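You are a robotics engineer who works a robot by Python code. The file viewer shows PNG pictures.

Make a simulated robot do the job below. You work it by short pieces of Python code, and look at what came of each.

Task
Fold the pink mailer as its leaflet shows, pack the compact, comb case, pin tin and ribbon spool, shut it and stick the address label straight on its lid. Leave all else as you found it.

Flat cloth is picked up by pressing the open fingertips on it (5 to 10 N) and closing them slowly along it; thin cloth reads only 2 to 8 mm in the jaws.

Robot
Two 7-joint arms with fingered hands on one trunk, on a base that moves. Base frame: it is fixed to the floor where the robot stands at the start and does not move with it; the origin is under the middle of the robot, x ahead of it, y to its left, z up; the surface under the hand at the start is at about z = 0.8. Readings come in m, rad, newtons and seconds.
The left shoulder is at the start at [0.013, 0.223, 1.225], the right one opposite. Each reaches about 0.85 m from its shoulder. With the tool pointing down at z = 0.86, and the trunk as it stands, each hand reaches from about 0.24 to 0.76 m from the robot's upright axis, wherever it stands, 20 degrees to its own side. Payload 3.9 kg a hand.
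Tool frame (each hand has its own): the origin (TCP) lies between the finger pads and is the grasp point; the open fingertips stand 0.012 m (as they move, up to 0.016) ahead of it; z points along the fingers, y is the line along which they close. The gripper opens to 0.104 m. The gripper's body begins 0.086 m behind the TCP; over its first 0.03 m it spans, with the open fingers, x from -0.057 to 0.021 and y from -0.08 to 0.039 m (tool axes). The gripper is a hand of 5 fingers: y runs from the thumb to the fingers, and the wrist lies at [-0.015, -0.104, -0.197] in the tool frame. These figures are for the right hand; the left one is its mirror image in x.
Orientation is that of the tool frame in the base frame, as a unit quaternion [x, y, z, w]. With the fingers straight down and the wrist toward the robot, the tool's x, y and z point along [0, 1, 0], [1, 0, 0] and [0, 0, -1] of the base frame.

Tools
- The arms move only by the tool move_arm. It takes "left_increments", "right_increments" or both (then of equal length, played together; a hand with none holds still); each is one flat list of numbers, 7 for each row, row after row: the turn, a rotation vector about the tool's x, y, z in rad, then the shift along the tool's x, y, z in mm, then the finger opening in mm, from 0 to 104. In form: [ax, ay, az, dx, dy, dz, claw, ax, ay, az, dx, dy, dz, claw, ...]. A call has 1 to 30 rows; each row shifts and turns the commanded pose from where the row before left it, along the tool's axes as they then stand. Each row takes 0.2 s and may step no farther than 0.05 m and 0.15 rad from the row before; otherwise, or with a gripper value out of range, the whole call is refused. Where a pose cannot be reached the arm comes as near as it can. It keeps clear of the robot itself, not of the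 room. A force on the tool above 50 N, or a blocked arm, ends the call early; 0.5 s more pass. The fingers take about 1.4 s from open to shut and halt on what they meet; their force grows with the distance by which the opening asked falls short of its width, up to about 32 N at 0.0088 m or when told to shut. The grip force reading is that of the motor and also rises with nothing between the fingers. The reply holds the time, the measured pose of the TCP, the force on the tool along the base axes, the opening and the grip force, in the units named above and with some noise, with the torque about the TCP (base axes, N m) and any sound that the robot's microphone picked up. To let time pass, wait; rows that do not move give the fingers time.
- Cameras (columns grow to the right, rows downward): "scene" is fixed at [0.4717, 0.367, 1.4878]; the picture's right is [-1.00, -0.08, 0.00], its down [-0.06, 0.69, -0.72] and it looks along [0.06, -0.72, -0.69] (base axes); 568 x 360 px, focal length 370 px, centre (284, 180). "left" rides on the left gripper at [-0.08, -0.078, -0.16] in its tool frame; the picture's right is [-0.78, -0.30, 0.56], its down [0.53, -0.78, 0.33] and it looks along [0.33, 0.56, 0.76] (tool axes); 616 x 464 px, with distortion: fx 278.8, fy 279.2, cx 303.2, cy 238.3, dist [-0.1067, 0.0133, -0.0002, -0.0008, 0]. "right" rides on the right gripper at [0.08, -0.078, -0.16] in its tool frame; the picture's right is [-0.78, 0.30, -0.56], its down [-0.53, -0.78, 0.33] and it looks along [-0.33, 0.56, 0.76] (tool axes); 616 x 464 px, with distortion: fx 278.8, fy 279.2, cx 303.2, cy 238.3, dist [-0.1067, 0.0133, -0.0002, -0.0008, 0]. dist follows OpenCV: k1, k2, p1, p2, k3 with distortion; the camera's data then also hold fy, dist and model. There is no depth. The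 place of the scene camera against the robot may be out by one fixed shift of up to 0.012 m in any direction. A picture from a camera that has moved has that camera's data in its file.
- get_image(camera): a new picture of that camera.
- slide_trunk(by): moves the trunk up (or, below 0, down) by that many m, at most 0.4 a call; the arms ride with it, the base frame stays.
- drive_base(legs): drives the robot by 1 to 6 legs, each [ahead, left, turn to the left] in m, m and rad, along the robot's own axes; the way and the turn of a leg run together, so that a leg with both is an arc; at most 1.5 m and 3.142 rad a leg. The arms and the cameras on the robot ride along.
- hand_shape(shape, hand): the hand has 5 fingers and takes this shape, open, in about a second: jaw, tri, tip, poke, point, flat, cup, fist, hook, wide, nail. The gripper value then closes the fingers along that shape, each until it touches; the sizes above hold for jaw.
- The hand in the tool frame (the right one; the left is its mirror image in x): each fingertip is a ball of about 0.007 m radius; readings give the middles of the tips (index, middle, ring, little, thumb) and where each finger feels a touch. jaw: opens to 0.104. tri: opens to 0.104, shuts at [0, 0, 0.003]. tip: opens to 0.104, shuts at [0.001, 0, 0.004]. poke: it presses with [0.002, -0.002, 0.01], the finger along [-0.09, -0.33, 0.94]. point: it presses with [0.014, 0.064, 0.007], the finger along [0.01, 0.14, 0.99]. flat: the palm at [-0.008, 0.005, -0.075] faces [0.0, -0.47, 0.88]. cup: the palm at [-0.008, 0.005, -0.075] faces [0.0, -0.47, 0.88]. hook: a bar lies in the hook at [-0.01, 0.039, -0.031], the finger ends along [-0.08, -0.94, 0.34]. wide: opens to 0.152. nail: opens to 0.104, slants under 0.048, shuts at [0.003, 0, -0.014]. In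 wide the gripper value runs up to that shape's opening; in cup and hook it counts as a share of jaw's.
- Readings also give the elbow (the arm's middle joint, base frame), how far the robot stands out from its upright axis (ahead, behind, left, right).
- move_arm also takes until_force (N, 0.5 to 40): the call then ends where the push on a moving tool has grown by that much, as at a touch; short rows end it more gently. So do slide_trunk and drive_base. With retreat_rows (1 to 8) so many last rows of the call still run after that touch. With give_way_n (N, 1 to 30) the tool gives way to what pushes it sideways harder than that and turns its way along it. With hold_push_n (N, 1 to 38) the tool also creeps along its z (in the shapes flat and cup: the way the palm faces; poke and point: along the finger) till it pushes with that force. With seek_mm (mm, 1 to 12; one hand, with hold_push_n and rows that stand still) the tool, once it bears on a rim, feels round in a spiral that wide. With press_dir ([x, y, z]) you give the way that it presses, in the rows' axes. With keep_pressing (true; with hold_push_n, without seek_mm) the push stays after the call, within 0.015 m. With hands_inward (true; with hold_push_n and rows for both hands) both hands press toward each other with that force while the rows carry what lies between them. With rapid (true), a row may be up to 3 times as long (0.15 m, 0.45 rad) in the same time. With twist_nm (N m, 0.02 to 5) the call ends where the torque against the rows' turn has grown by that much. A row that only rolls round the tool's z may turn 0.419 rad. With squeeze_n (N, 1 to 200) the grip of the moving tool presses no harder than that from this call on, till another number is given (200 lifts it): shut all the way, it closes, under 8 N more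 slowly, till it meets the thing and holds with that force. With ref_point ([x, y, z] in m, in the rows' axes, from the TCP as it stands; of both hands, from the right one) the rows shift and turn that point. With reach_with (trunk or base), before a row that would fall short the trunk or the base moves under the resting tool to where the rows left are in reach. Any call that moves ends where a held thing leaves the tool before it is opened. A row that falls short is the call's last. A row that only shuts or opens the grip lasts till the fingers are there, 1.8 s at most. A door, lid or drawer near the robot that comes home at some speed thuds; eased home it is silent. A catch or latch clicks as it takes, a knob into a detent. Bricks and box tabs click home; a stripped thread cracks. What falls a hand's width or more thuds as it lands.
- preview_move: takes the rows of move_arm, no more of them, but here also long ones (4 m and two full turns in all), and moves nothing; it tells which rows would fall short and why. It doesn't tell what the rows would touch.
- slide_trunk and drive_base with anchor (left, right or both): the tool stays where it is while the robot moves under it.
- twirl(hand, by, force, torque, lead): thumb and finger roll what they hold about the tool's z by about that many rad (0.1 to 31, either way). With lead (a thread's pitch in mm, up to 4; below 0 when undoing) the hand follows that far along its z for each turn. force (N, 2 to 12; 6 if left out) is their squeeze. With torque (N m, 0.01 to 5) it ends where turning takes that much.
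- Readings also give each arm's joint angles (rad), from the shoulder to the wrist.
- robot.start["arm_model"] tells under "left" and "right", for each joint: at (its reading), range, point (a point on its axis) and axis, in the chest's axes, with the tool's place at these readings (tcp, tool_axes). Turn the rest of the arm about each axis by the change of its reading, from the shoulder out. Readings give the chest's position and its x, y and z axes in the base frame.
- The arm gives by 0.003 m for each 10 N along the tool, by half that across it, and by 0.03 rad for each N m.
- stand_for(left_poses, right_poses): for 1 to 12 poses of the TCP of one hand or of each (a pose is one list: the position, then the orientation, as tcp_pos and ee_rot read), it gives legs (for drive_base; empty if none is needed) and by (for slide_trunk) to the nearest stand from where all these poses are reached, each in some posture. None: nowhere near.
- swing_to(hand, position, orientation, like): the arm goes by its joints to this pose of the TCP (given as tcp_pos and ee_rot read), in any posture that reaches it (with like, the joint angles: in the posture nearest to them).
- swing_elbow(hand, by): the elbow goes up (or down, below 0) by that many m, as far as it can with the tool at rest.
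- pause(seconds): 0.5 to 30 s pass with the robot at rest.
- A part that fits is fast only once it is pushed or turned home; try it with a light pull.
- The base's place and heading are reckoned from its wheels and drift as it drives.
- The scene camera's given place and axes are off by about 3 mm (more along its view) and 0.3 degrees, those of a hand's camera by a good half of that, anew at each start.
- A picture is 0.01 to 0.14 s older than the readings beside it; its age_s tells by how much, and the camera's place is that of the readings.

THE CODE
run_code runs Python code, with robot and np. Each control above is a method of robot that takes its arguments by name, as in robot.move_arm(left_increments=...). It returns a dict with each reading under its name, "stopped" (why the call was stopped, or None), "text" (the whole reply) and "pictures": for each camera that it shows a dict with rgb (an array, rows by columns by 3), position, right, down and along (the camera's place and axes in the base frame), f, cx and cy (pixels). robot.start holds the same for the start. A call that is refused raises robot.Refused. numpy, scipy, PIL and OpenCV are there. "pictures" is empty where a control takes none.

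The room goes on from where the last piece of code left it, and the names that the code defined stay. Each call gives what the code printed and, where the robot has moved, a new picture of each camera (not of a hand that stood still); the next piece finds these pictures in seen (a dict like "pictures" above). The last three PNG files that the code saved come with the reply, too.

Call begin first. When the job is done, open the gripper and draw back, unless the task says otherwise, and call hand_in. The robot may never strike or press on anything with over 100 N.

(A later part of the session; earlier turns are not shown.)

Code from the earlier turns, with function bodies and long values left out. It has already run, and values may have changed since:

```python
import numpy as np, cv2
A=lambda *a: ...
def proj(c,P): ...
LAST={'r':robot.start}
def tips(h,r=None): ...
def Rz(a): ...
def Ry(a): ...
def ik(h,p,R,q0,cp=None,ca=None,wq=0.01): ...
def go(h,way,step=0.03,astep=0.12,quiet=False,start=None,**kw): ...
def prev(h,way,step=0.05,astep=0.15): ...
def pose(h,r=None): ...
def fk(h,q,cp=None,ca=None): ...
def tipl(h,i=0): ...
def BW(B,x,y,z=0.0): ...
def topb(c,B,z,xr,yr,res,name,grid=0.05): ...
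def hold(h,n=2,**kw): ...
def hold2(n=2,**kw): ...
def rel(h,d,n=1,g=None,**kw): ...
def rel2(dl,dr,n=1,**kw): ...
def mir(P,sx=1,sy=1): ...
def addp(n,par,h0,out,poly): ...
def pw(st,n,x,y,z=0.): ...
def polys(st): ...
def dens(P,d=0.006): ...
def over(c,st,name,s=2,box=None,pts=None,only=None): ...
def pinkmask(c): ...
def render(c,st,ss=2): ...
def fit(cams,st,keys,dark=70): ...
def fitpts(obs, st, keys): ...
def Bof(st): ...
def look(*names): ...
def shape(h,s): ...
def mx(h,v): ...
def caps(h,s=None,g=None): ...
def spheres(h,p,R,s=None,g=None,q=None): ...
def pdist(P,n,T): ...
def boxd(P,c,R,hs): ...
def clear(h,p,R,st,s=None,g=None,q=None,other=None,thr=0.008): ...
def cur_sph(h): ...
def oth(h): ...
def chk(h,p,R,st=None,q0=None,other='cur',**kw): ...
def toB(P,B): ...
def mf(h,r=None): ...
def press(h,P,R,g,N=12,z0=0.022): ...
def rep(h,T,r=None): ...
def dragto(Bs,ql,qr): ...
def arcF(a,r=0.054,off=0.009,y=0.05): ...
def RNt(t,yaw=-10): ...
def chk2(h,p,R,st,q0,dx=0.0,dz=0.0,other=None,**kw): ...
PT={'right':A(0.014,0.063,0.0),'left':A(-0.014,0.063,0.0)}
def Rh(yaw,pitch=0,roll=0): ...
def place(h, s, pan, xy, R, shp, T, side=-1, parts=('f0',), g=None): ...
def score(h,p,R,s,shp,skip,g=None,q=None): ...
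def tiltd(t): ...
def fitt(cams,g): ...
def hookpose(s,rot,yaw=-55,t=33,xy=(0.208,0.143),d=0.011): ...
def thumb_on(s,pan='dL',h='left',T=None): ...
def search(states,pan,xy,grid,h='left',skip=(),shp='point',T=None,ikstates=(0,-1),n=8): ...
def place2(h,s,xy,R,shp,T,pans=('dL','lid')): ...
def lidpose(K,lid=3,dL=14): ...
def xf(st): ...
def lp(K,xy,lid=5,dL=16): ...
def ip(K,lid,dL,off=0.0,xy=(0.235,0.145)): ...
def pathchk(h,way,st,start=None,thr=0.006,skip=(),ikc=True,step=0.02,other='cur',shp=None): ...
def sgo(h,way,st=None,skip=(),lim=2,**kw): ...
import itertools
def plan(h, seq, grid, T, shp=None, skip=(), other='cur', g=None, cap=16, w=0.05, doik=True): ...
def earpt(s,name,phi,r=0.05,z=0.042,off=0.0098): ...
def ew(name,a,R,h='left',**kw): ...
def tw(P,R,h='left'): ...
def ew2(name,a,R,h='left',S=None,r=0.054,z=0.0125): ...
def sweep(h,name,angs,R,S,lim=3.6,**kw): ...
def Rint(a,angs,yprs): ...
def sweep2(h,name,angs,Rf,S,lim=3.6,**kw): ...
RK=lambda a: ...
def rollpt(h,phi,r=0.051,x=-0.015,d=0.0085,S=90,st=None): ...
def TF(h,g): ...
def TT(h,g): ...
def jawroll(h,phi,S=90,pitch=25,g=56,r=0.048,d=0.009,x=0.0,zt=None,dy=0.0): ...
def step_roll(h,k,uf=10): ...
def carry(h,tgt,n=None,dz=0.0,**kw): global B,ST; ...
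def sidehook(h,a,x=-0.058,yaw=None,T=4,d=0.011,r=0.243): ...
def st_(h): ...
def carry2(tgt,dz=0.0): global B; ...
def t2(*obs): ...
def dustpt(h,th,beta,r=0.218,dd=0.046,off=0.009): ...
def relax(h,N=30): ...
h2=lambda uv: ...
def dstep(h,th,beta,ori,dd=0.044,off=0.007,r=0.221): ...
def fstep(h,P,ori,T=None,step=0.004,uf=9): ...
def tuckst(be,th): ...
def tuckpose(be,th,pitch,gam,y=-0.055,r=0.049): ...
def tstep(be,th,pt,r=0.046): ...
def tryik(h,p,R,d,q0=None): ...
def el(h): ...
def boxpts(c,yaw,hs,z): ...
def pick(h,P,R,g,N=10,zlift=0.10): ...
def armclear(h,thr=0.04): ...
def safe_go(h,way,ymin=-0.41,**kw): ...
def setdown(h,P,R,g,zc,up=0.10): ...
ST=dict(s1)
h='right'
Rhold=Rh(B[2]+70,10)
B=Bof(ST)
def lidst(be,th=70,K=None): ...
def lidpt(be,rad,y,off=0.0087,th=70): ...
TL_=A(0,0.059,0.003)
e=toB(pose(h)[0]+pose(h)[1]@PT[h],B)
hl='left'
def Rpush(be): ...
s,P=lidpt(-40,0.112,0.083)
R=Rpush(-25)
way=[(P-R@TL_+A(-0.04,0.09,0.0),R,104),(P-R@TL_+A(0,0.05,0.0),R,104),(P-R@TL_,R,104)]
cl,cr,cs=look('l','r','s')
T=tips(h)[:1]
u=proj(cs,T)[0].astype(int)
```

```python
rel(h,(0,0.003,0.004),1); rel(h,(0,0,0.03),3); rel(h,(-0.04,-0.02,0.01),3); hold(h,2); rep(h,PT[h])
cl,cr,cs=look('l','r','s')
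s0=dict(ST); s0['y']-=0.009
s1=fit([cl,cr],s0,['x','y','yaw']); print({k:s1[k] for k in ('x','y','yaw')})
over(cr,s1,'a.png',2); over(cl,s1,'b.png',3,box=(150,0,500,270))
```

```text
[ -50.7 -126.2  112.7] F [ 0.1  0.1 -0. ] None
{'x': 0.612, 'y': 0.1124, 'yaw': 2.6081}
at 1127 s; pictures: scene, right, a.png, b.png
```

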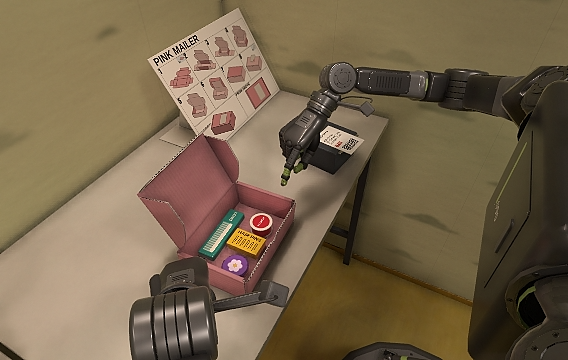

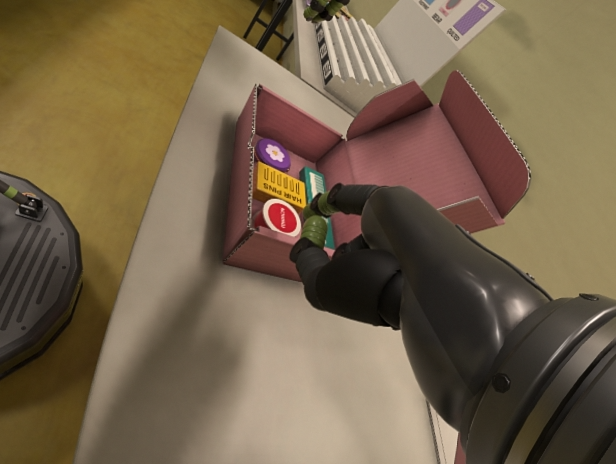

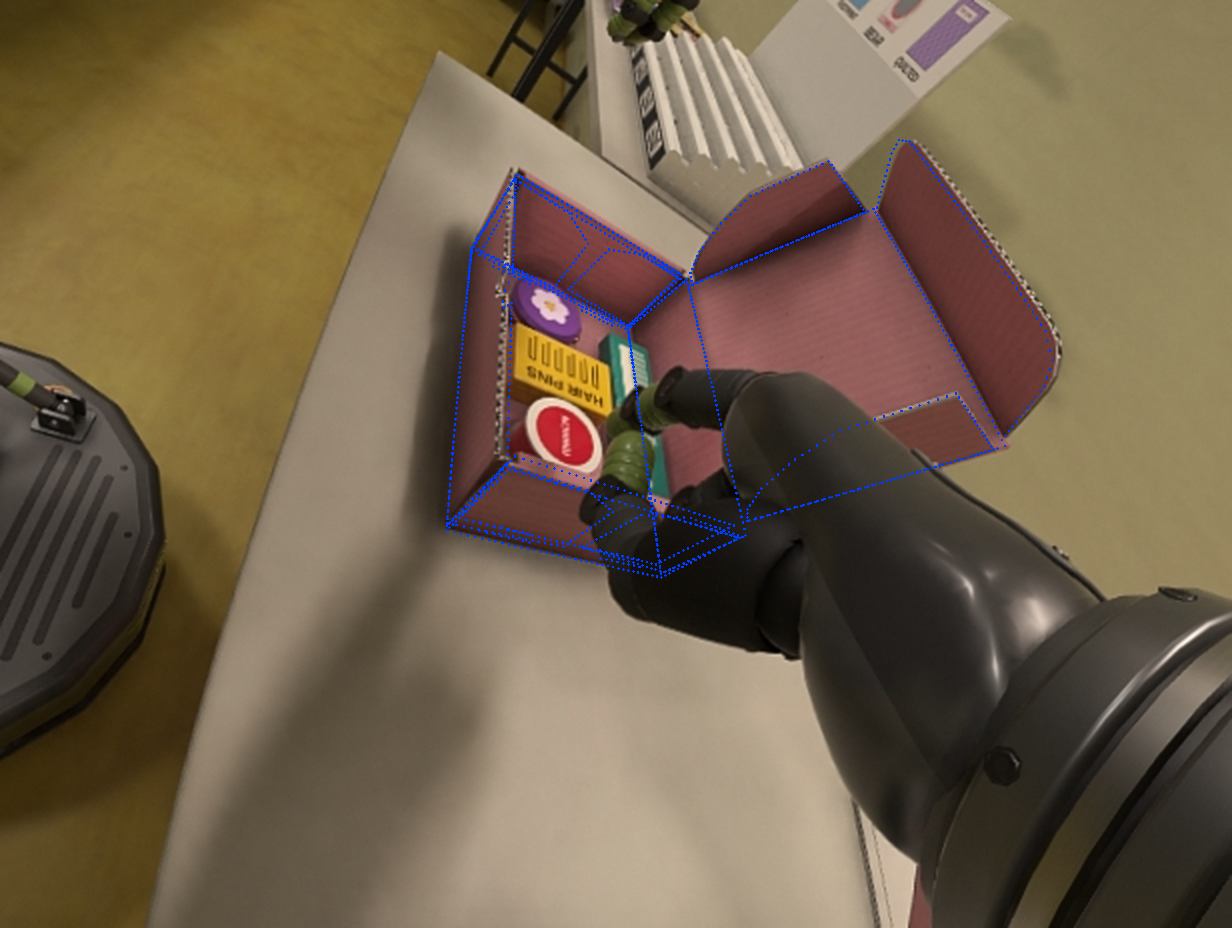

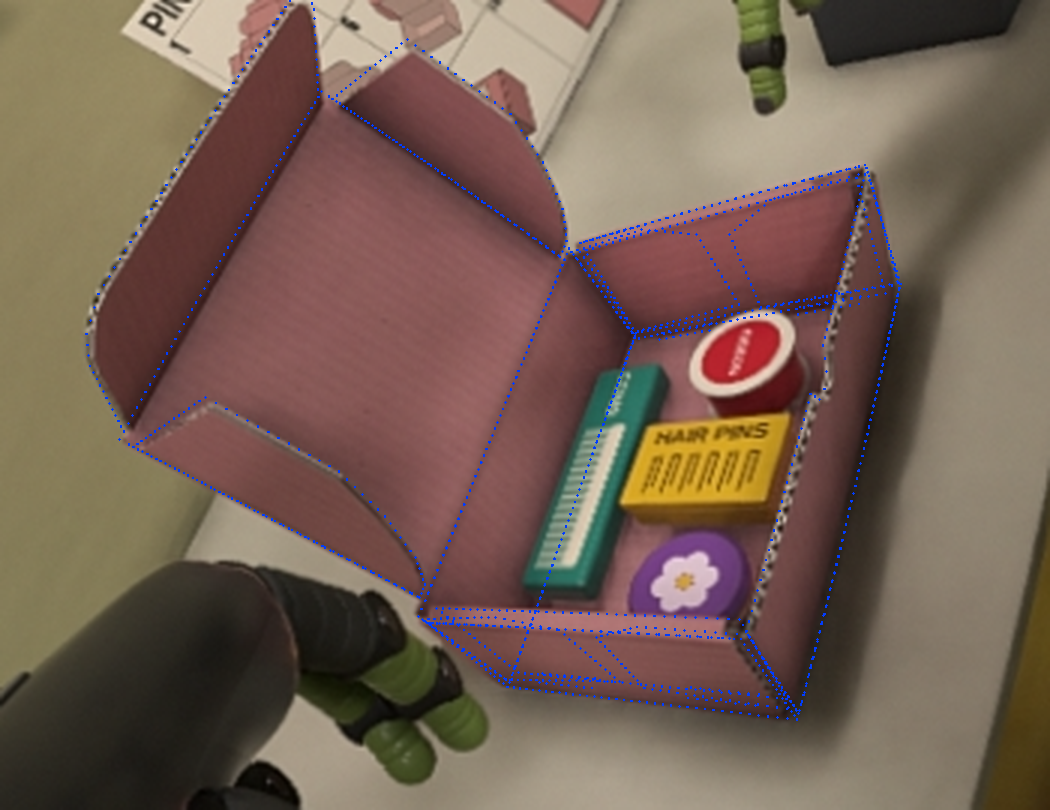

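```python
ST.update(x=0.612,y=0.1124,yaw=2.6); B=Bof(ST)
for yw,pt in ((50,35),(65,35),(40,25),(75,40)):
    R=Rh(B[2]+yw,pt); p=BW(B,-0.0855,0.045,0.05)-R@PT['right']
    q=chk('right',p,R,lidst(55),other=None,thr=0.015); print('   wrist',fk('right',q)[2][5].round(2))
    O=spheres('right',p,R,q=q)
    for be in (0,30,45,58):
        s,P=lidpt(be,0.112,0.083); RR=Rpush(be); qq,_,_=ik('left',P-RR@TL_,RR,A(0.6,0.7,-0.6,1.6,1.6,-0.8,0.4))
        print('     ',be,{k:v for k,v in clear('left',P-RR@TL_,RR,s,s='tri',g=104,q=qq,other=O,thr=0.015).items() if k[0]!='f' or 'other' in k})
```

```text
p [0.504 0.104 0.816] ik 0.0mm 0.0deg [ 0.02  0.47 -0.51  2.01  0.92 -0.55 -0.54] el [ 0.15 -0.24  0.89] {'f0-F': 3, 'palm-F': 15, 'curl-F': -8, 'palm-tuck': 4, 'curl-tuck': 13}
   wrist [ 0.4  -0.06  0.92]
      0 {}
      30 {}
      45 {}
      58 {}
  p [0.518 0.1   0.816] ik 0.0mm 0.0deg [ 0.32  0.66 -0.75  1.83  1.57 -0.52 -0.96] el [ 0.23 -0.29  0.93] {'f0-F': 3, 'palm-F': 6, 'curl-F': -8, 'palm-tuck': 4, 'curl-tuck': 13}
   wrist [ 0.46 -0.09  0.92]
      0 {}
      30 {}
      45 {}
      58 {}
  p [0.492 0.104 0.825] ik 0.0mm 0.0deg [-0.05  0.28 -0.45  2.16  0.42 -0.88 -0.19] el [ 0.13 -0.18  0.86] {'f0-F': 3, 'curl-F': 3, 'palm-tuck': -7, 'curl-tuck': 2}
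   wrist [ 0.37 -0.03  0.96]
      0 {}
      30 {}
      45 {}
      58 {}
  p [0.528 0.103 0.811] ik 0.0mm 0.0deg [ 0.33  0.53 -0.61  1.63  1.86 -0.82 -1.35] el [ 0.24 -0.25  0.91] {'f0-F': 3, 'wrist-F': -11, 'palm-F': -12, 'curl-F': -7, 'palm-tuck': 10, 'wrist-eFR': -10, 'palm-eFR': -9, 'palm-dR': 4, 'wrist-SR': -11, 'palm-SR': -8, 'wrist-TR': -9, 'palm-TR': -9, 'wrist-IR': -5, 'palm-IR': -9}
   wrist [ 0.5 -0.1  0.9]
      0 {}
      30 {}
      45 {}
      58 {}
at 1127 s; pictures: none, as the robot has not moved
```

```python
for yw,tl in itertools.product((30,45,60),(30,40,48)):
    R=Rz(B[2])@Ry(-tl)@Rh(yw,0); p=BW(B,-0.0855,0.045,0.05)-R@PT['right']
    print(yw,tl,end=''); q=chk('right',p,R,lidst(55),other=None,thr=0.015); print('   wrist',fk('right',q)[2][5].round(2),'cam',(p+R@A(.085,-.086,-.172)).round(2))
```

```text
30 30  p [0.485 0.108 0.828] ik 0.0mm 0.0deg [-0.29 -0.07 -0.45  2.21 -0.17 -0.81 -0.33] el [ 0.05 -0.07  0.87] {'f0-F': 3, 'curl-tuck': 13}
   wrist [0.32 0.03 0.96] cam [0.3  0.13 0.92]
30 40  p [0.49  0.108 0.821] ik 0.0mm 0.0deg [-0.46 -0.29 -0.29  2.14  0.19 -0.49 -0.94] el [ 0.  -0.   0.9] {'f0-F': 3}
   wrist [0.3  0.03 0.92] cam [0.29 0.13 0.88]
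30 48  p [0.494 0.108 0.816] ik 0.0mm 0.0deg [-0.47 -0.24 -0.29  2.05  0.51 -0.28 -1.25] el [-0.   -0.02  0.9 ] {'f0-F': 3}
   wrist [0.3  0.03 0.89] cam [0.29 0.13 0.84]
45 30  p [0.497 0.097 0.834] ik 0.0mm 0.0deg [-0.02  0.29 -0.6   2.23  0.03 -0.95 -0.2 ] el [ 0.14 -0.18  0.86] {'f0-F': 3, 'palm-tuck': 4, 'curl-tuck': -4}
   wrist [0.35 0.01 0.97] cam [0.31 0.09 0.92]
45 40  p [0.5   0.098 0.83 ] ik 0.0mm 0.0deg [-0.26  0.05 -0.41  2.18  0.11 -0.68 -0.69] el [ 0.06 -0.11  0.86] {'f0-F': 3, 'palm-tuck': 15, 'curl-tuck': 7}
   wrist [0.33 0.01 0.94] cam [0.3  0.09 0.88]
45 48  p [0.504 0.098 0.826] ik 0.0mm 0.0deg [-0.34 -0.03 -0.34  2.12  0.31 -0.47 -1.04] el [ 0.03 -0.08  0.87] {'f0-F': 3, 'curl-tuck': 14}
   wrist [0.32 0.   0.91] cam [0.3  0.09 0.85]
60 30  p [0.51  0.091 0.842] ik 0.0mm 0.0deg [ 0.2   0.46 -0.69  2.2   0.31 -1.   -0.32] el [ 0.2  -0.23  0.89] {'f0-F': 3, 'palm-tuck': 0, 'curl-tuck': -7}
   wrist [ 0.38 -0.01  0.99] cam [0.33 0.05 0.93]
60 40  p [0.512 0.091 0.839] ik 0.0mm 0.0deg [-0.    0.35 -0.57  2.19  0.21 -0.82 -0.56] el [ 0.14 -0.2   0.87] {'f0-F': 3, 'palm-tuck': 6, 'curl-tuck': -6}
   wrist [ 0.36 -0.01  0.97] cam [0.31 0.05 0.9 ]
60 48  p [0.514 0.091 0.837] ik 0.0mm 0.0deg [-0.14  0.25 -0.47  2.16  0.24 -0.64 -0.84] el [ 0.1  -0.17  0.86] {'f0-F': 3, 'palm-tuck': 14, 'curl-tuck': -1}
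   wrist [ 0.35 -0.01  0.94] cam [0.31 0.05 0.87]
at 1127 s; pictures: none, as the robot has not moved
```

```python
Rst=Rh(B[2]+38,27); pst=BW(B,-0.0855,0.05,0.05)-Rst@PT['right']
for be in (30,40,45,50): chk('right',pst,Rst,lidst(be),other=None,thr=0.02)
p,R=pose('right')
wayR=[(p+A(-0.06,0.0,0.03),R,104),(pst+A(-0.025,-0.06,0.09),Rst,104),(pst+A(-0.02,0,0.02),Rst,104),(pst+A(-0.01,0,0),Rst,104)]
pathchk('right',wayR,lidst(-25),thr=0.015)
prev('right',wayR)
```

```text
p [0.49  0.111 0.823] ik 0.0mm 0.0deg [-0.11  0.21 -0.42  2.16  0.38 -0.85 -0.24] el [ 0.11 -0.16  0.86] {'f0-F': 3, 'curl-F': 4}
  p [0.49  0.111 0.823] ik 0.0mm 0.0deg [-0.11  0.21 -0.42  2.16  0.38 -0.85 -0.24] el [ 0.11 -0.16  0.86] {'f0-F': 3, 'curl-F': 4}
  p [0.49  0.111 0.823] ik 0.0mm 0.0deg [-0.11  0.21 -0.42  2.16  0.38 -0.85 -0.24] el [ 0.11 -0.16  0.86] {'f0-F': 3, 'curl-F': 4}
  p [0.49  0.111 0.823] ik 0.0mm 0.0deg [-0.11  0.21 -0.42  2.16  0.38 -0.85 -0.24] el [ 0.11 -0.16  0.86] {'f0-F': 3, 'curl-F': 4, 'palm-tuck': 13, 'curl-tuck': 19}
   path right ikerr 0 q [ 0.07  0.52 -0.73  2.19  0.15 -0.74  0.3 ] {'f0-F': (13, 3), 'curl-F': (14, 3)}
every row is in reach
right fingertips at the last pose, as now bent (base frame): [[0.536, -0.055, 0.852], [0.459, -0.104, 0.871], [0.458, -0.12, 0.875], [0.46, -0.132, 0.879], [0.496, -0.063, 0.862]]
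at 1127 s; pictures: scene
```

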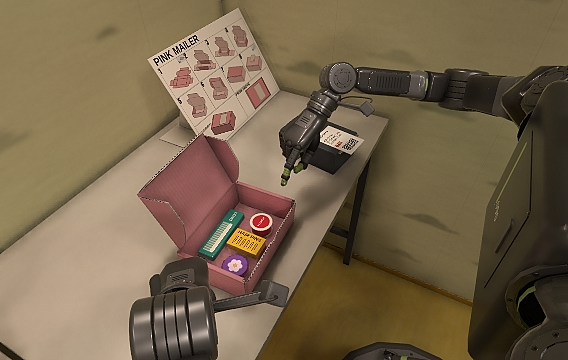

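```python
s,P=lidpt(-38,0.112,0.083); R=Rpush(-25)
wayL=[(P-R@TL_+A(-0.04,0.09,0.0),R,104),(P-R@TL_+A(0,0.05,0.0),R,104)]
sgo('left',wayL,st=lidst(-25))
sgo('right',wayR[:3],st=lidst(-25),until_force=None) if False else sgo('right',wayR[:3],st=lidst(-25))
go('right',wayR[3:],step=0.006,quiet=True,until_force=2); hold('right',2); rep('right',PT['right'])
go('left',[(P-R@TL_,R,104)],step=0.01,quiet=True,until_force=2); hold('left',2); rep('left',TL_)
cl,cr,cs=look('l','r','s'); over(cl,lidst(-25),'a.png',2); over(cr,lidst(-25),'b.png',2)
```

```text
path left ikerr 0 q [ 0.94  0.6  -0.7   1.16  1.8  -1.02  0.26] {}
t=1129.8 stop=None
  l p=[0.7056 0.2675 0.961 ] F=[ 0.  -0.1 -0.4] T=[-0.01  0.02  0.01] gap=98.2 gf=0.1 el=[0.35 0.53 1.02]
    err mm [-2.1 -0.   0.7] deg 0.2 q [ 0.93  0.61 -0.69  1.17  1.79 -1.03  0.26]
   path right ikerr 0 q [ 0.07  0.52 -0.72  2.26  0.15 -0.81  0.3 ] {}
t=1133.3 stop=None
  r p=[0.4706 0.1105 0.8433] F=[-0.5 -0.5 -0.3] T=[-0.03 -0.02 -0.04] gap=96.0 gf=0.1 el=[ 0.18 -0.27  0.9 ]
    err mm [ 0.1 -0.5  0.1] deg 0.2 q [ 0.14  0.57 -0.8   2.26  0.09 -0.82  0.42]
[-95.   51.2  50.6] F [-0.1 -0.1 -0. ] None
[156.8  84.3 151.3] F [-0.4  0.  -0.1] None
at 1138 s; pictures: scene, right, left, a.png, b.png
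```

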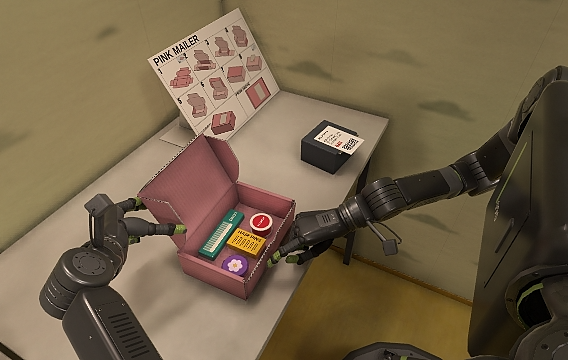

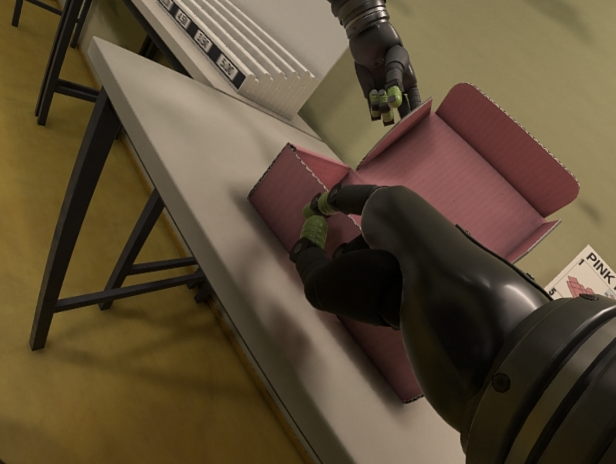

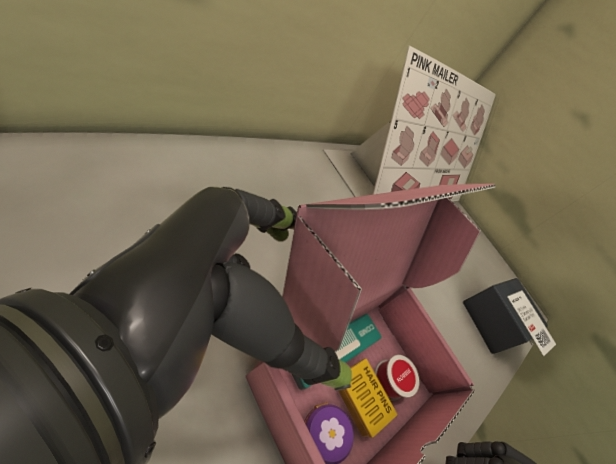

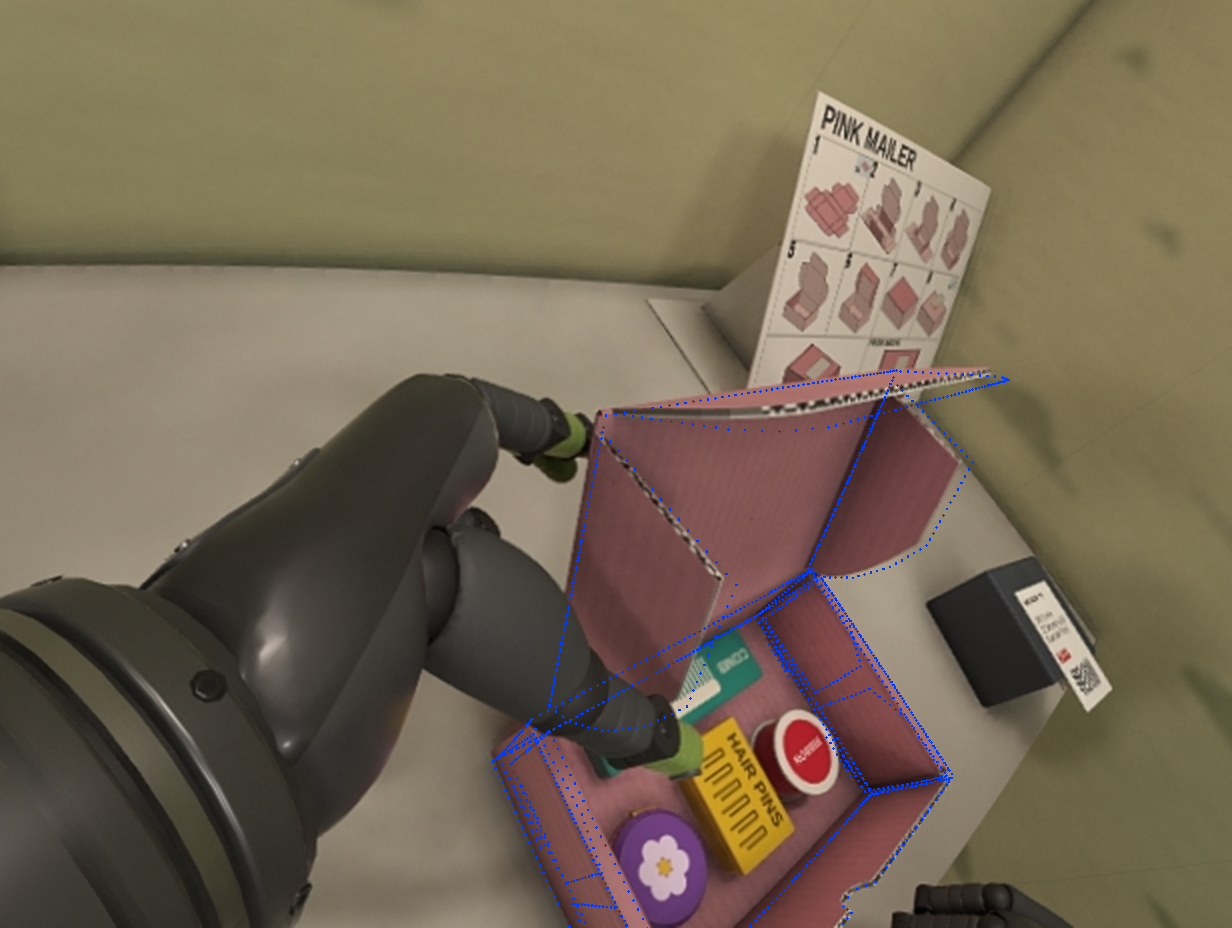

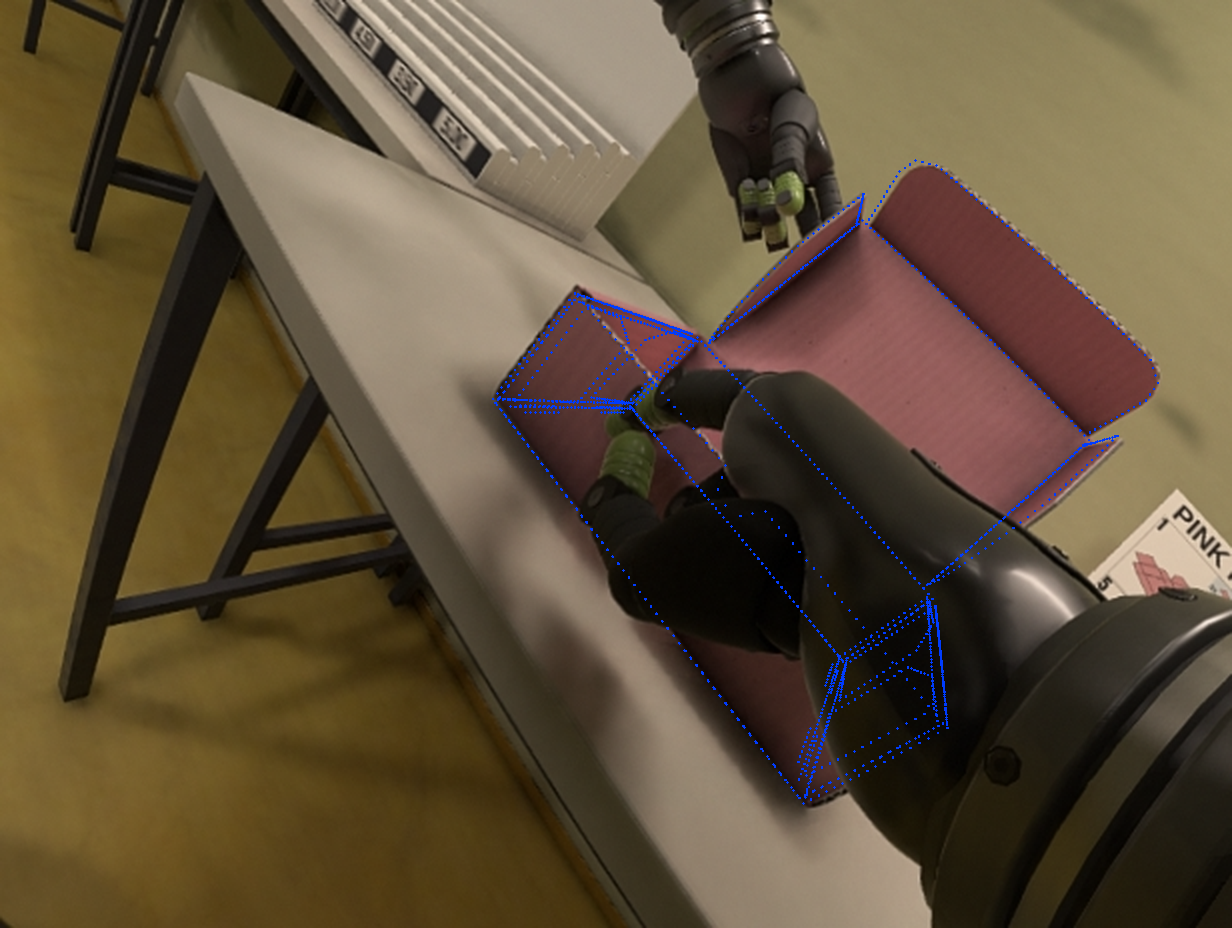

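```python
go('right',[(pst,Rst,104)],step=0.003,quiet=True,until_force=1.5); hold('right',2); rep('right',PT['right'])
def lpush(be,rad=0.112,y=0.078):
    s,P=lidpt(be,rad,y,off=0.010); R=Rpush(be)
    c={k:v for k,v in clear('left',P-R@TL_,R,s,other=cur_sph('right'),thr=0.008).items() if k[:2] not in('f0','f1') or 'other' in k}
    go('left',[(P-R@TL_,R,104)],step=0.006,quiet=True,until_force=6); stp=LAST['r']['stopped']; hold2(2)
    print(be,bool(stp),c,end=' '); rep('left',TL_); print('        R',end=''); rep('right',PT['right']); return s
for be in (-25,-12,0,10): s=lpush(be,rad=0.114-0.00015*(be+25))
cl,cr,cs=look('l','r','s'); over(cl,s,'a.png',2); over(cr,s,'b.png',2)
```

```text
[-85.4  50.5  49.7] F [-0.6 -0.   0.1] None
-25 False {} [139.2  77.8 169.1] F [ 0.5  0.4 -0.6] [(0, [-0.012, 0.0396, -0.0276])]
        R[-85.4  50.7  49.4] F [-0.4  0.  -0. ] None
-12 False {} [110.9  77.  175.6] F [ 0.7  0.4 -0.1] [(0, [-0.0109, 0.0391, -0.0279])]
        R[-85.9  50.7  49.3] F [-1.1 -0.1 -0.4] [(0, [0.0102, 0.0693, 0.0045])]
0 False {} [ 86.7  77.8 180.4] F [ 1.  -0.4  0.1] [(0, [-0.01, 0.0413, -0.0259])]
        R[-85.7  50.6  49.7] F [-0.9  0.3  0.1] [(0, [0.0107, 0.0697, 0.0048])]
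10 False {} [ 66.9  77.8 177.2] F [ 0.5  0.3 -0.3] [(0, [-0.0102, 0.0395, -0.0268])]
        R[-86.6  50.3  48.7] F [-0.8  0.1 -0.3] [(0, [0.0106, 0.0693, 0.005])]
at 1150 s; pictures: scene, right, left, a.png, b.png
```

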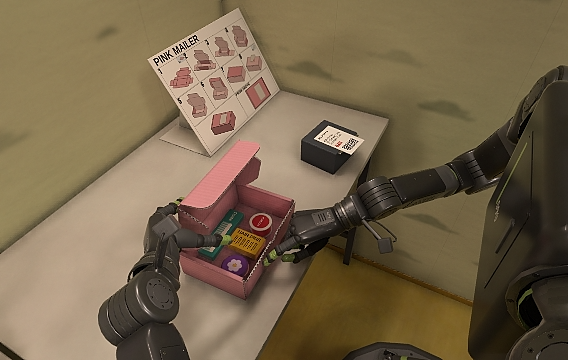

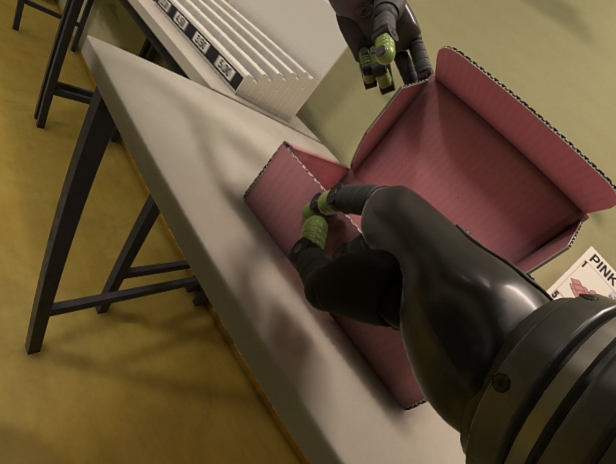

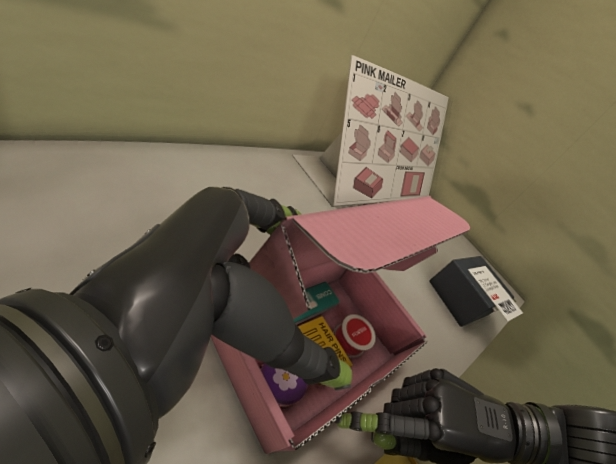

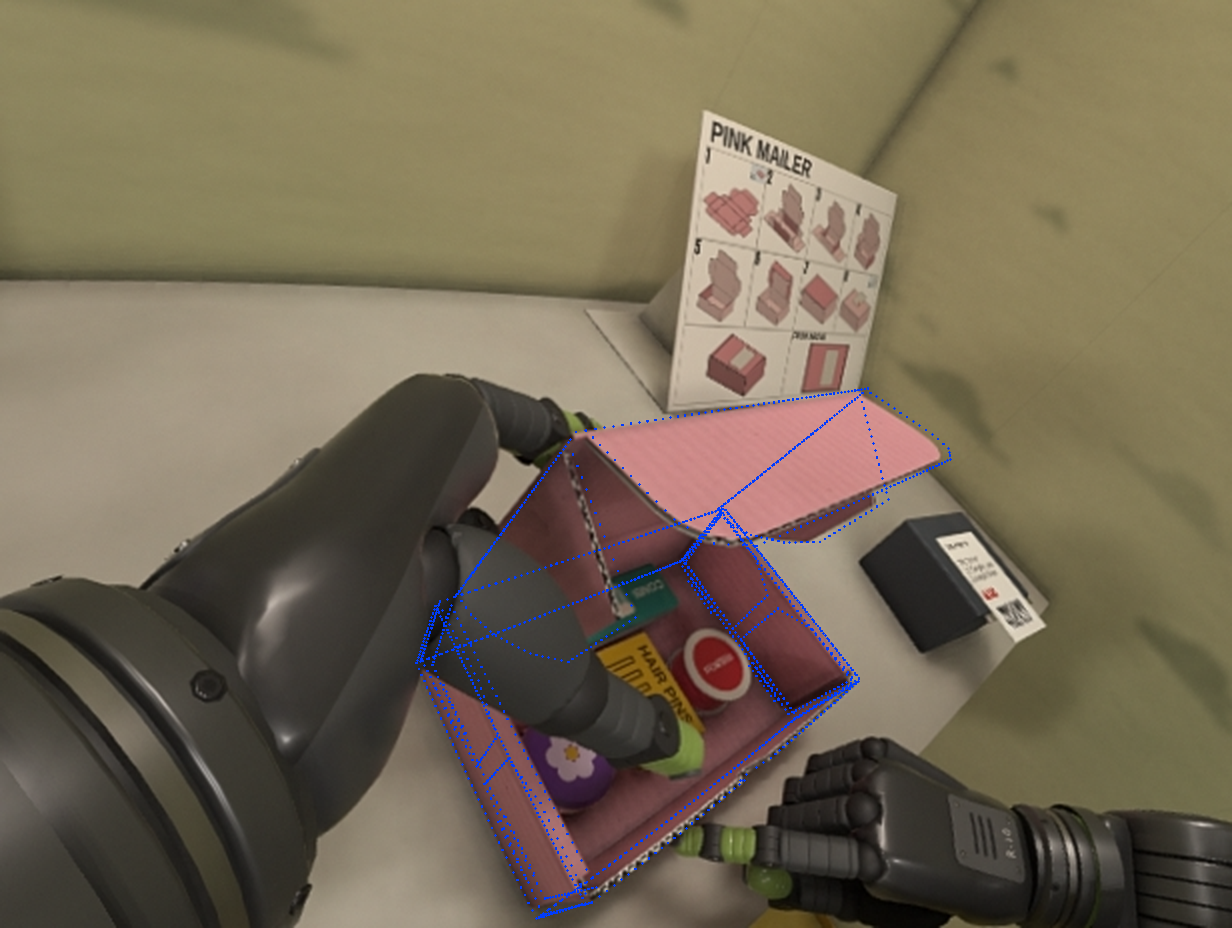

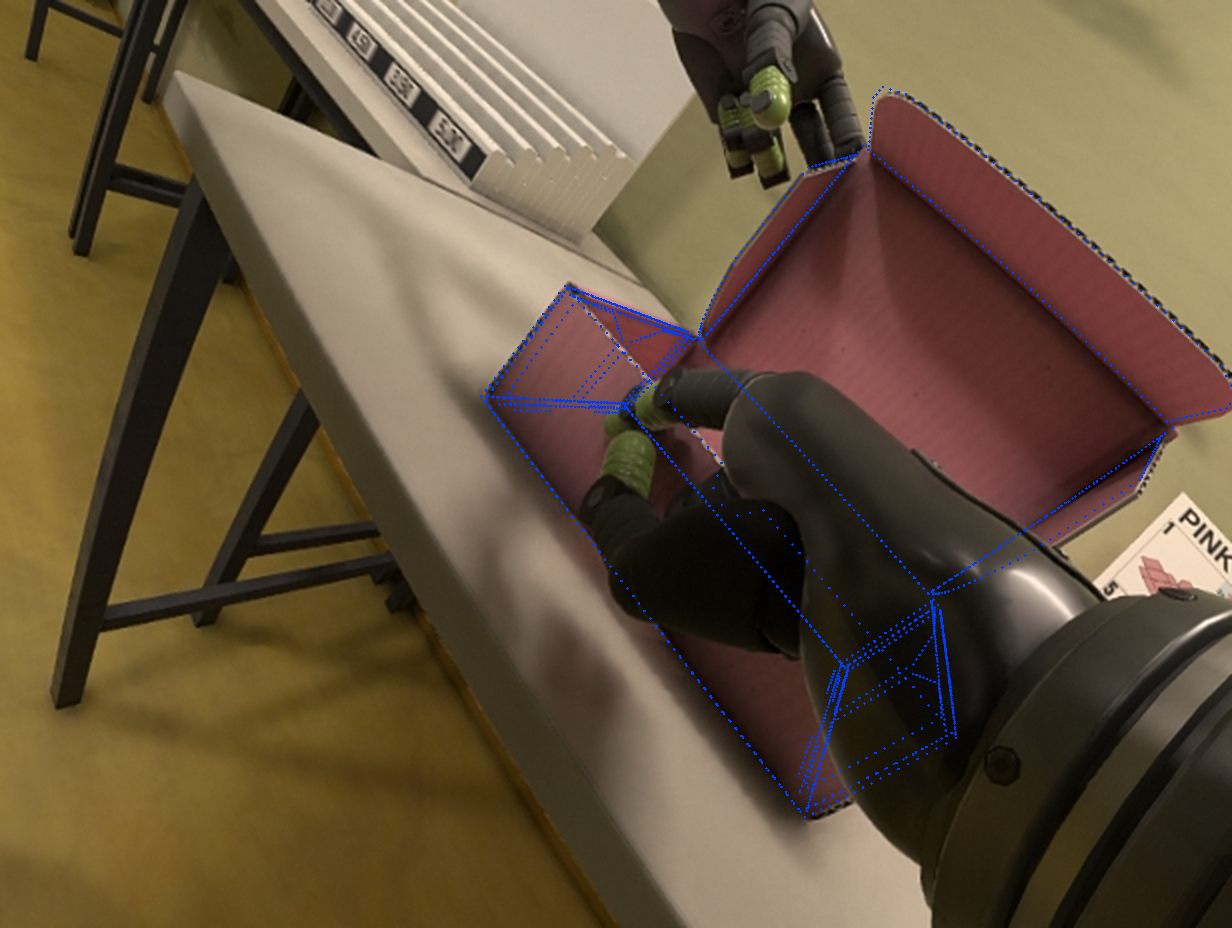

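```python
for be in (20,30,38,45): s=lpush(be,rad=0.108)
cl,cr,cs=look('l','r','s'); over(cl,s,'a.png',2); over(cr,s,'b.png',2); over(cs,None,'c.png',5,box=(140,120,360,320))
```

```text
20 False {} [ 48.2  78.  173.8] F [ 0.9 -0.1  1. ] [(0, [-0.0088, 0.0422, -0.021]), (1, [0.0087, 0.053, 0.0063])]
        R[-86.7  50.   48.8] F [-1.7 -0.2 -0.2] [(0, [0.01, 0.069, 0.0054])]
30 False {} [ 29.9  78.7 168.5] F [2.4 0.1 0.9] [(1, [0.0093, 0.0552, 0.0064])]
        R[-86.7  50.2  48.7] F [-1.6 -0.5  0. ] [(0, [0.0102, 0.0691, 0.0046])]
38 False {} [ 16.1  78.9 158.8] F [1.8 0.7 1.2] [(1, [0.0104, 0.0549, 0.0065])]
        R[-86.3  49.8  48.5] F [-1.7 -0.5 -0.2] [(0, [0.0111, 0.0696, 0.0051])]
45 False {} [  6.   78.4 153.6] F [2.4 0.2 0.8] [(1, [0.0107, 0.0546, 0.0073])]
        R[-86.1  51.   49.3] F [-2.2  0.2  0.1] [(0, [0.0099, 0.069, 0.0051])]
at 1160 s; pictures: scene, right, left, a.png, b.png, c.png
```

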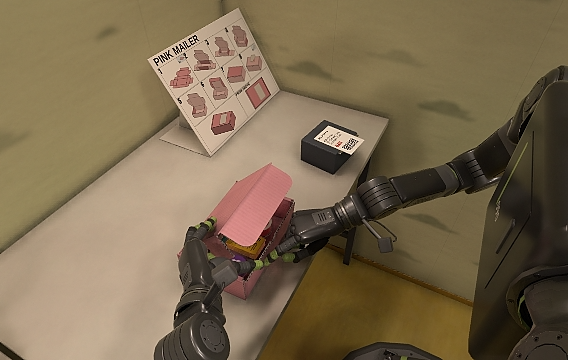

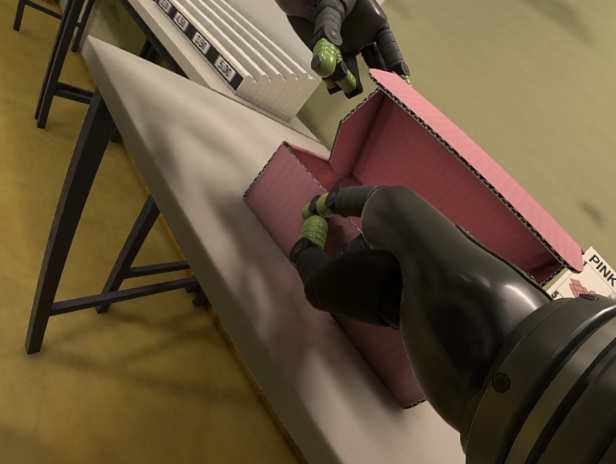

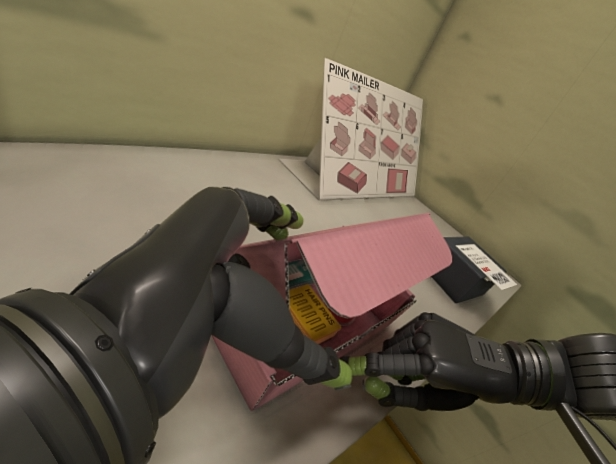

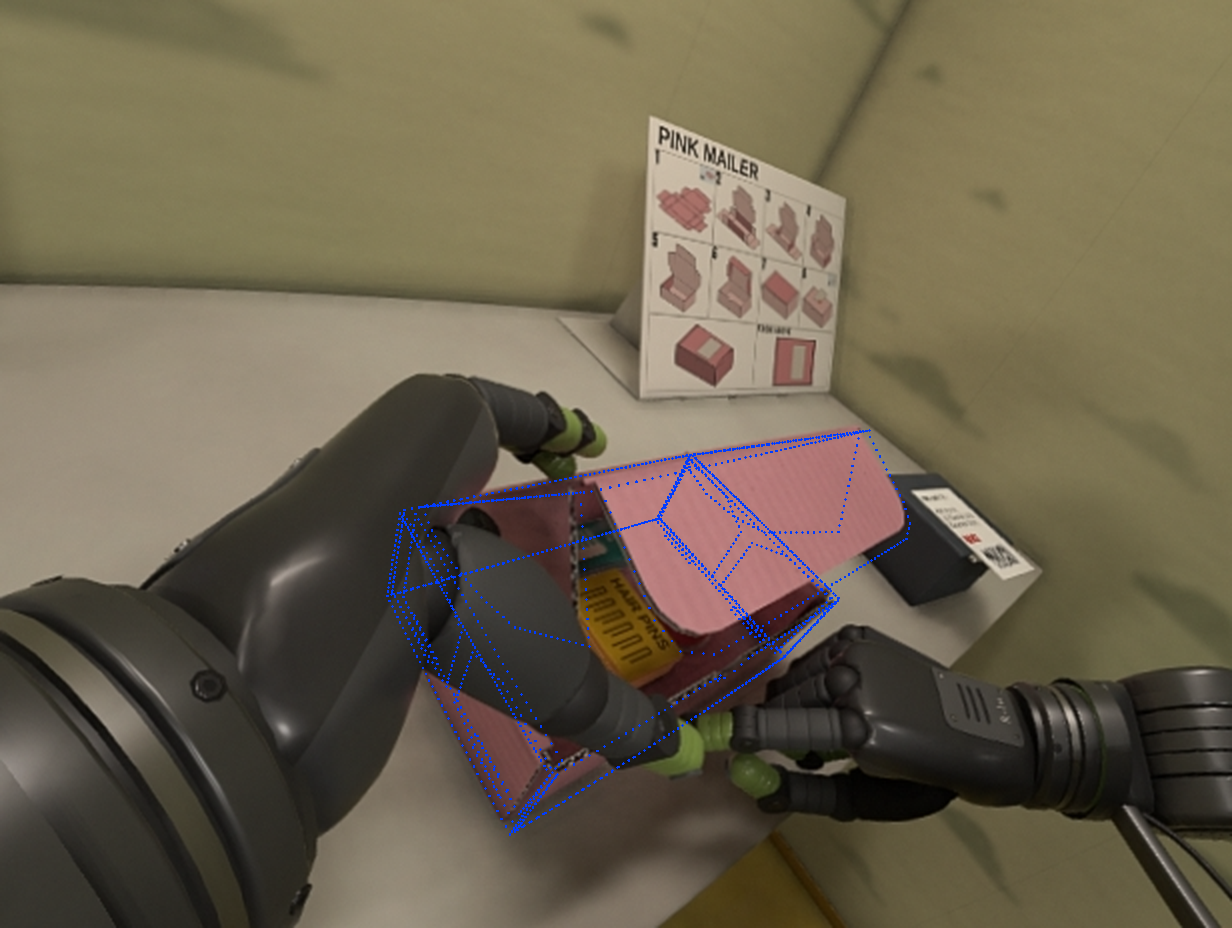

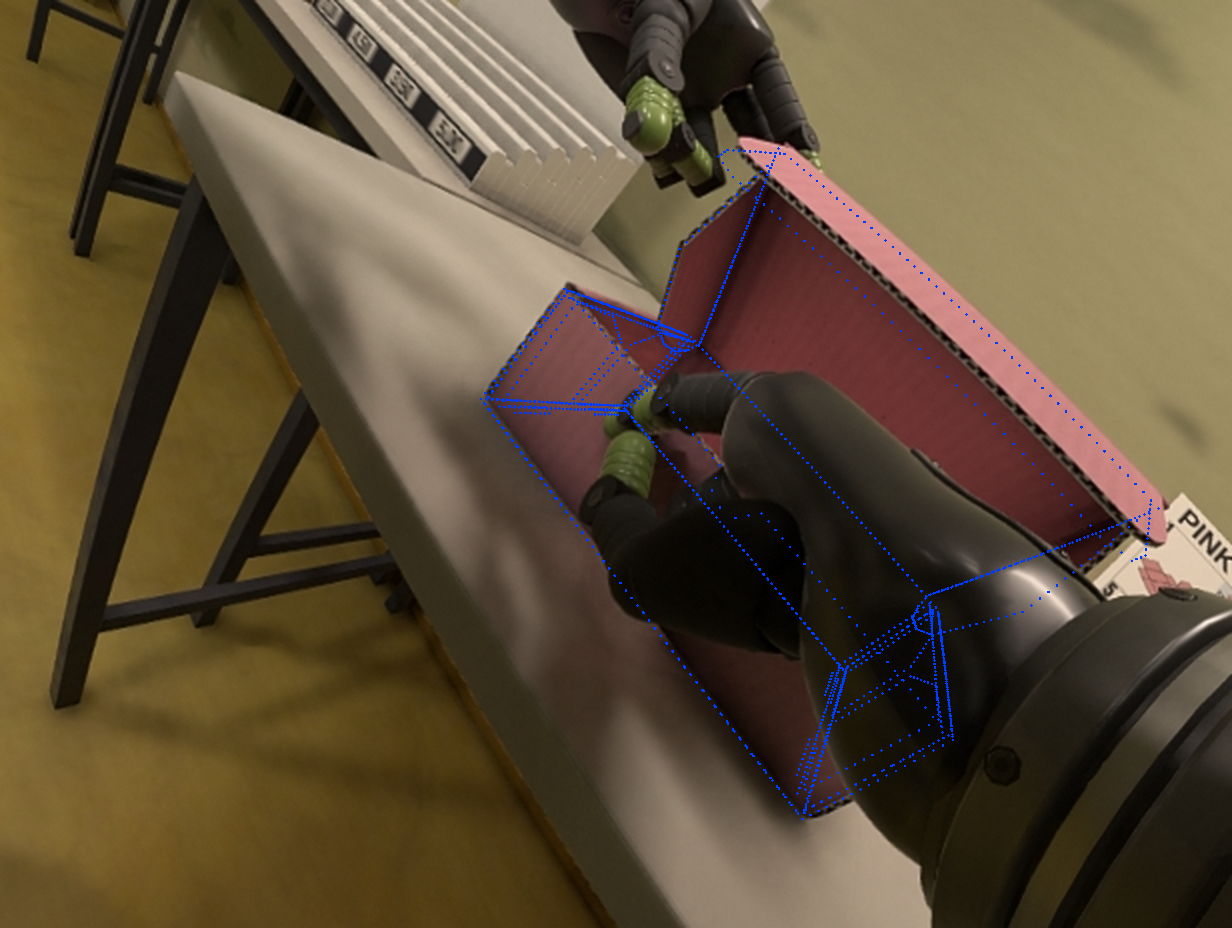

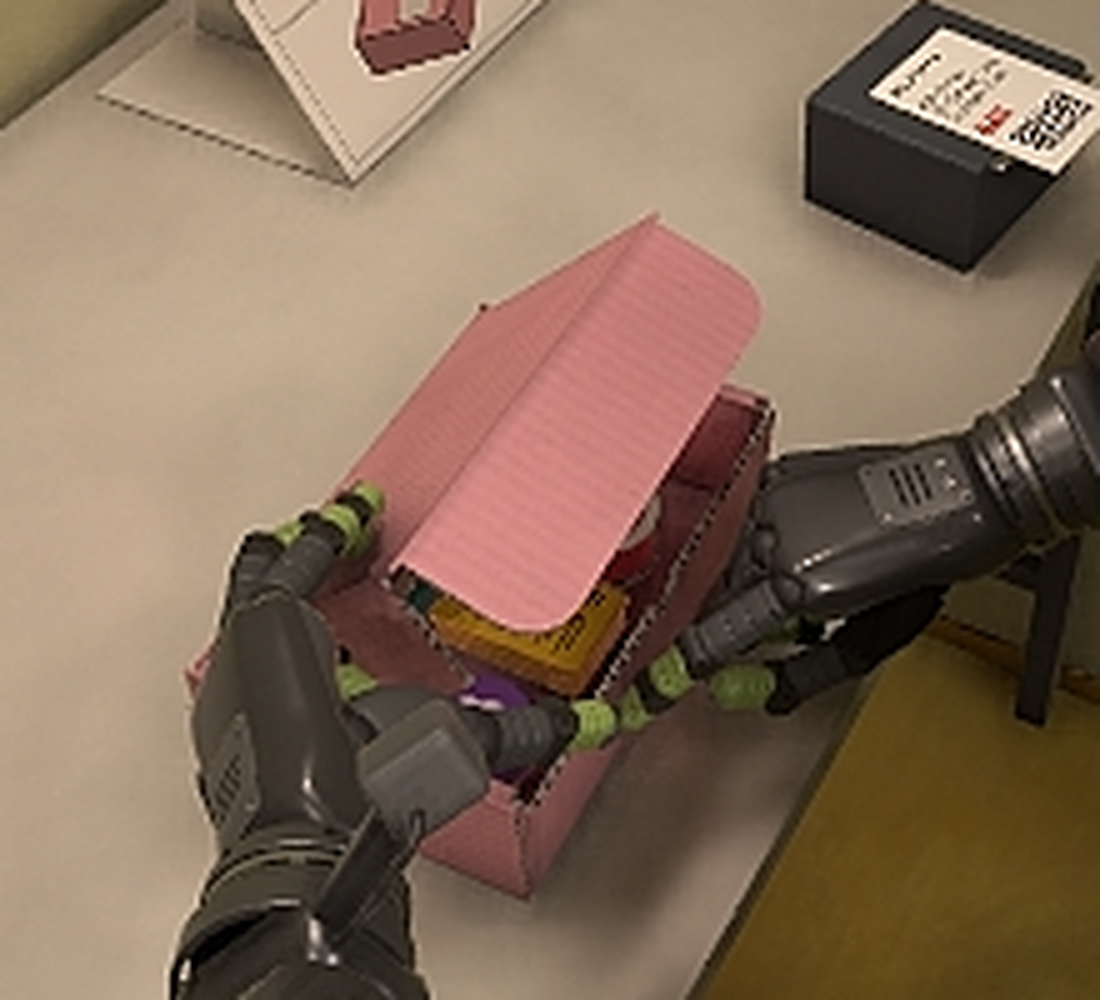

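```python
s=lpush(47,rad=0.105); s=lpush(51,rad=0.101)
F=mf('left'); print(F)
rel('right',(-0.004,0,0),2); hold2(2); rep('left',TL_); rep('right',PT['right'])
rel('right',(-0.006,0,0),2); hold2(2); rep('left',TL_); rep('right',PT['right'])
cl,cr,cs=look('l','r','s'); over(cl,s,'a.png',2); over(cr,s,'b.png',2)
```

```text
47 False {} [  7.5  77.3 147.1] F [ 0.9 -0.2  0.9] [(1, [0.0109, 0.0545, 0.0063])]
        R[-85.2  50.8  49. ] F [-1.4 -0.2 -0.7] [(0, [0.0107, 0.0702, 0.0049])]
51 False {} [  3.   76.7 139.4] F [-0.1 -0.   2.2] [(1, [0.0116, 0.0549, 0.0076])]
        R[-85.4  50.8  49.2] F [ 0.2 -0.6  0. ] None
[-0.0922 -0.0388  2.17  ]
[  3.   77.  139.4] F [0.2 0.  2. ] [(1, [0.0126, 0.0552, 0.0074])]
[-89.7  49.6  49.5] F [0.1 0.2 0.3] None
[  3.   76.3 139.2] F [ 0.7 -0.5  1.8] [(1, [0.012, 0.0551, 0.0062])]
[-95.8  49.8  49.3] F [-0.   0.2 -0.2] None
at 1169 s; pictures: scene, right, left, a.png, b.png
```

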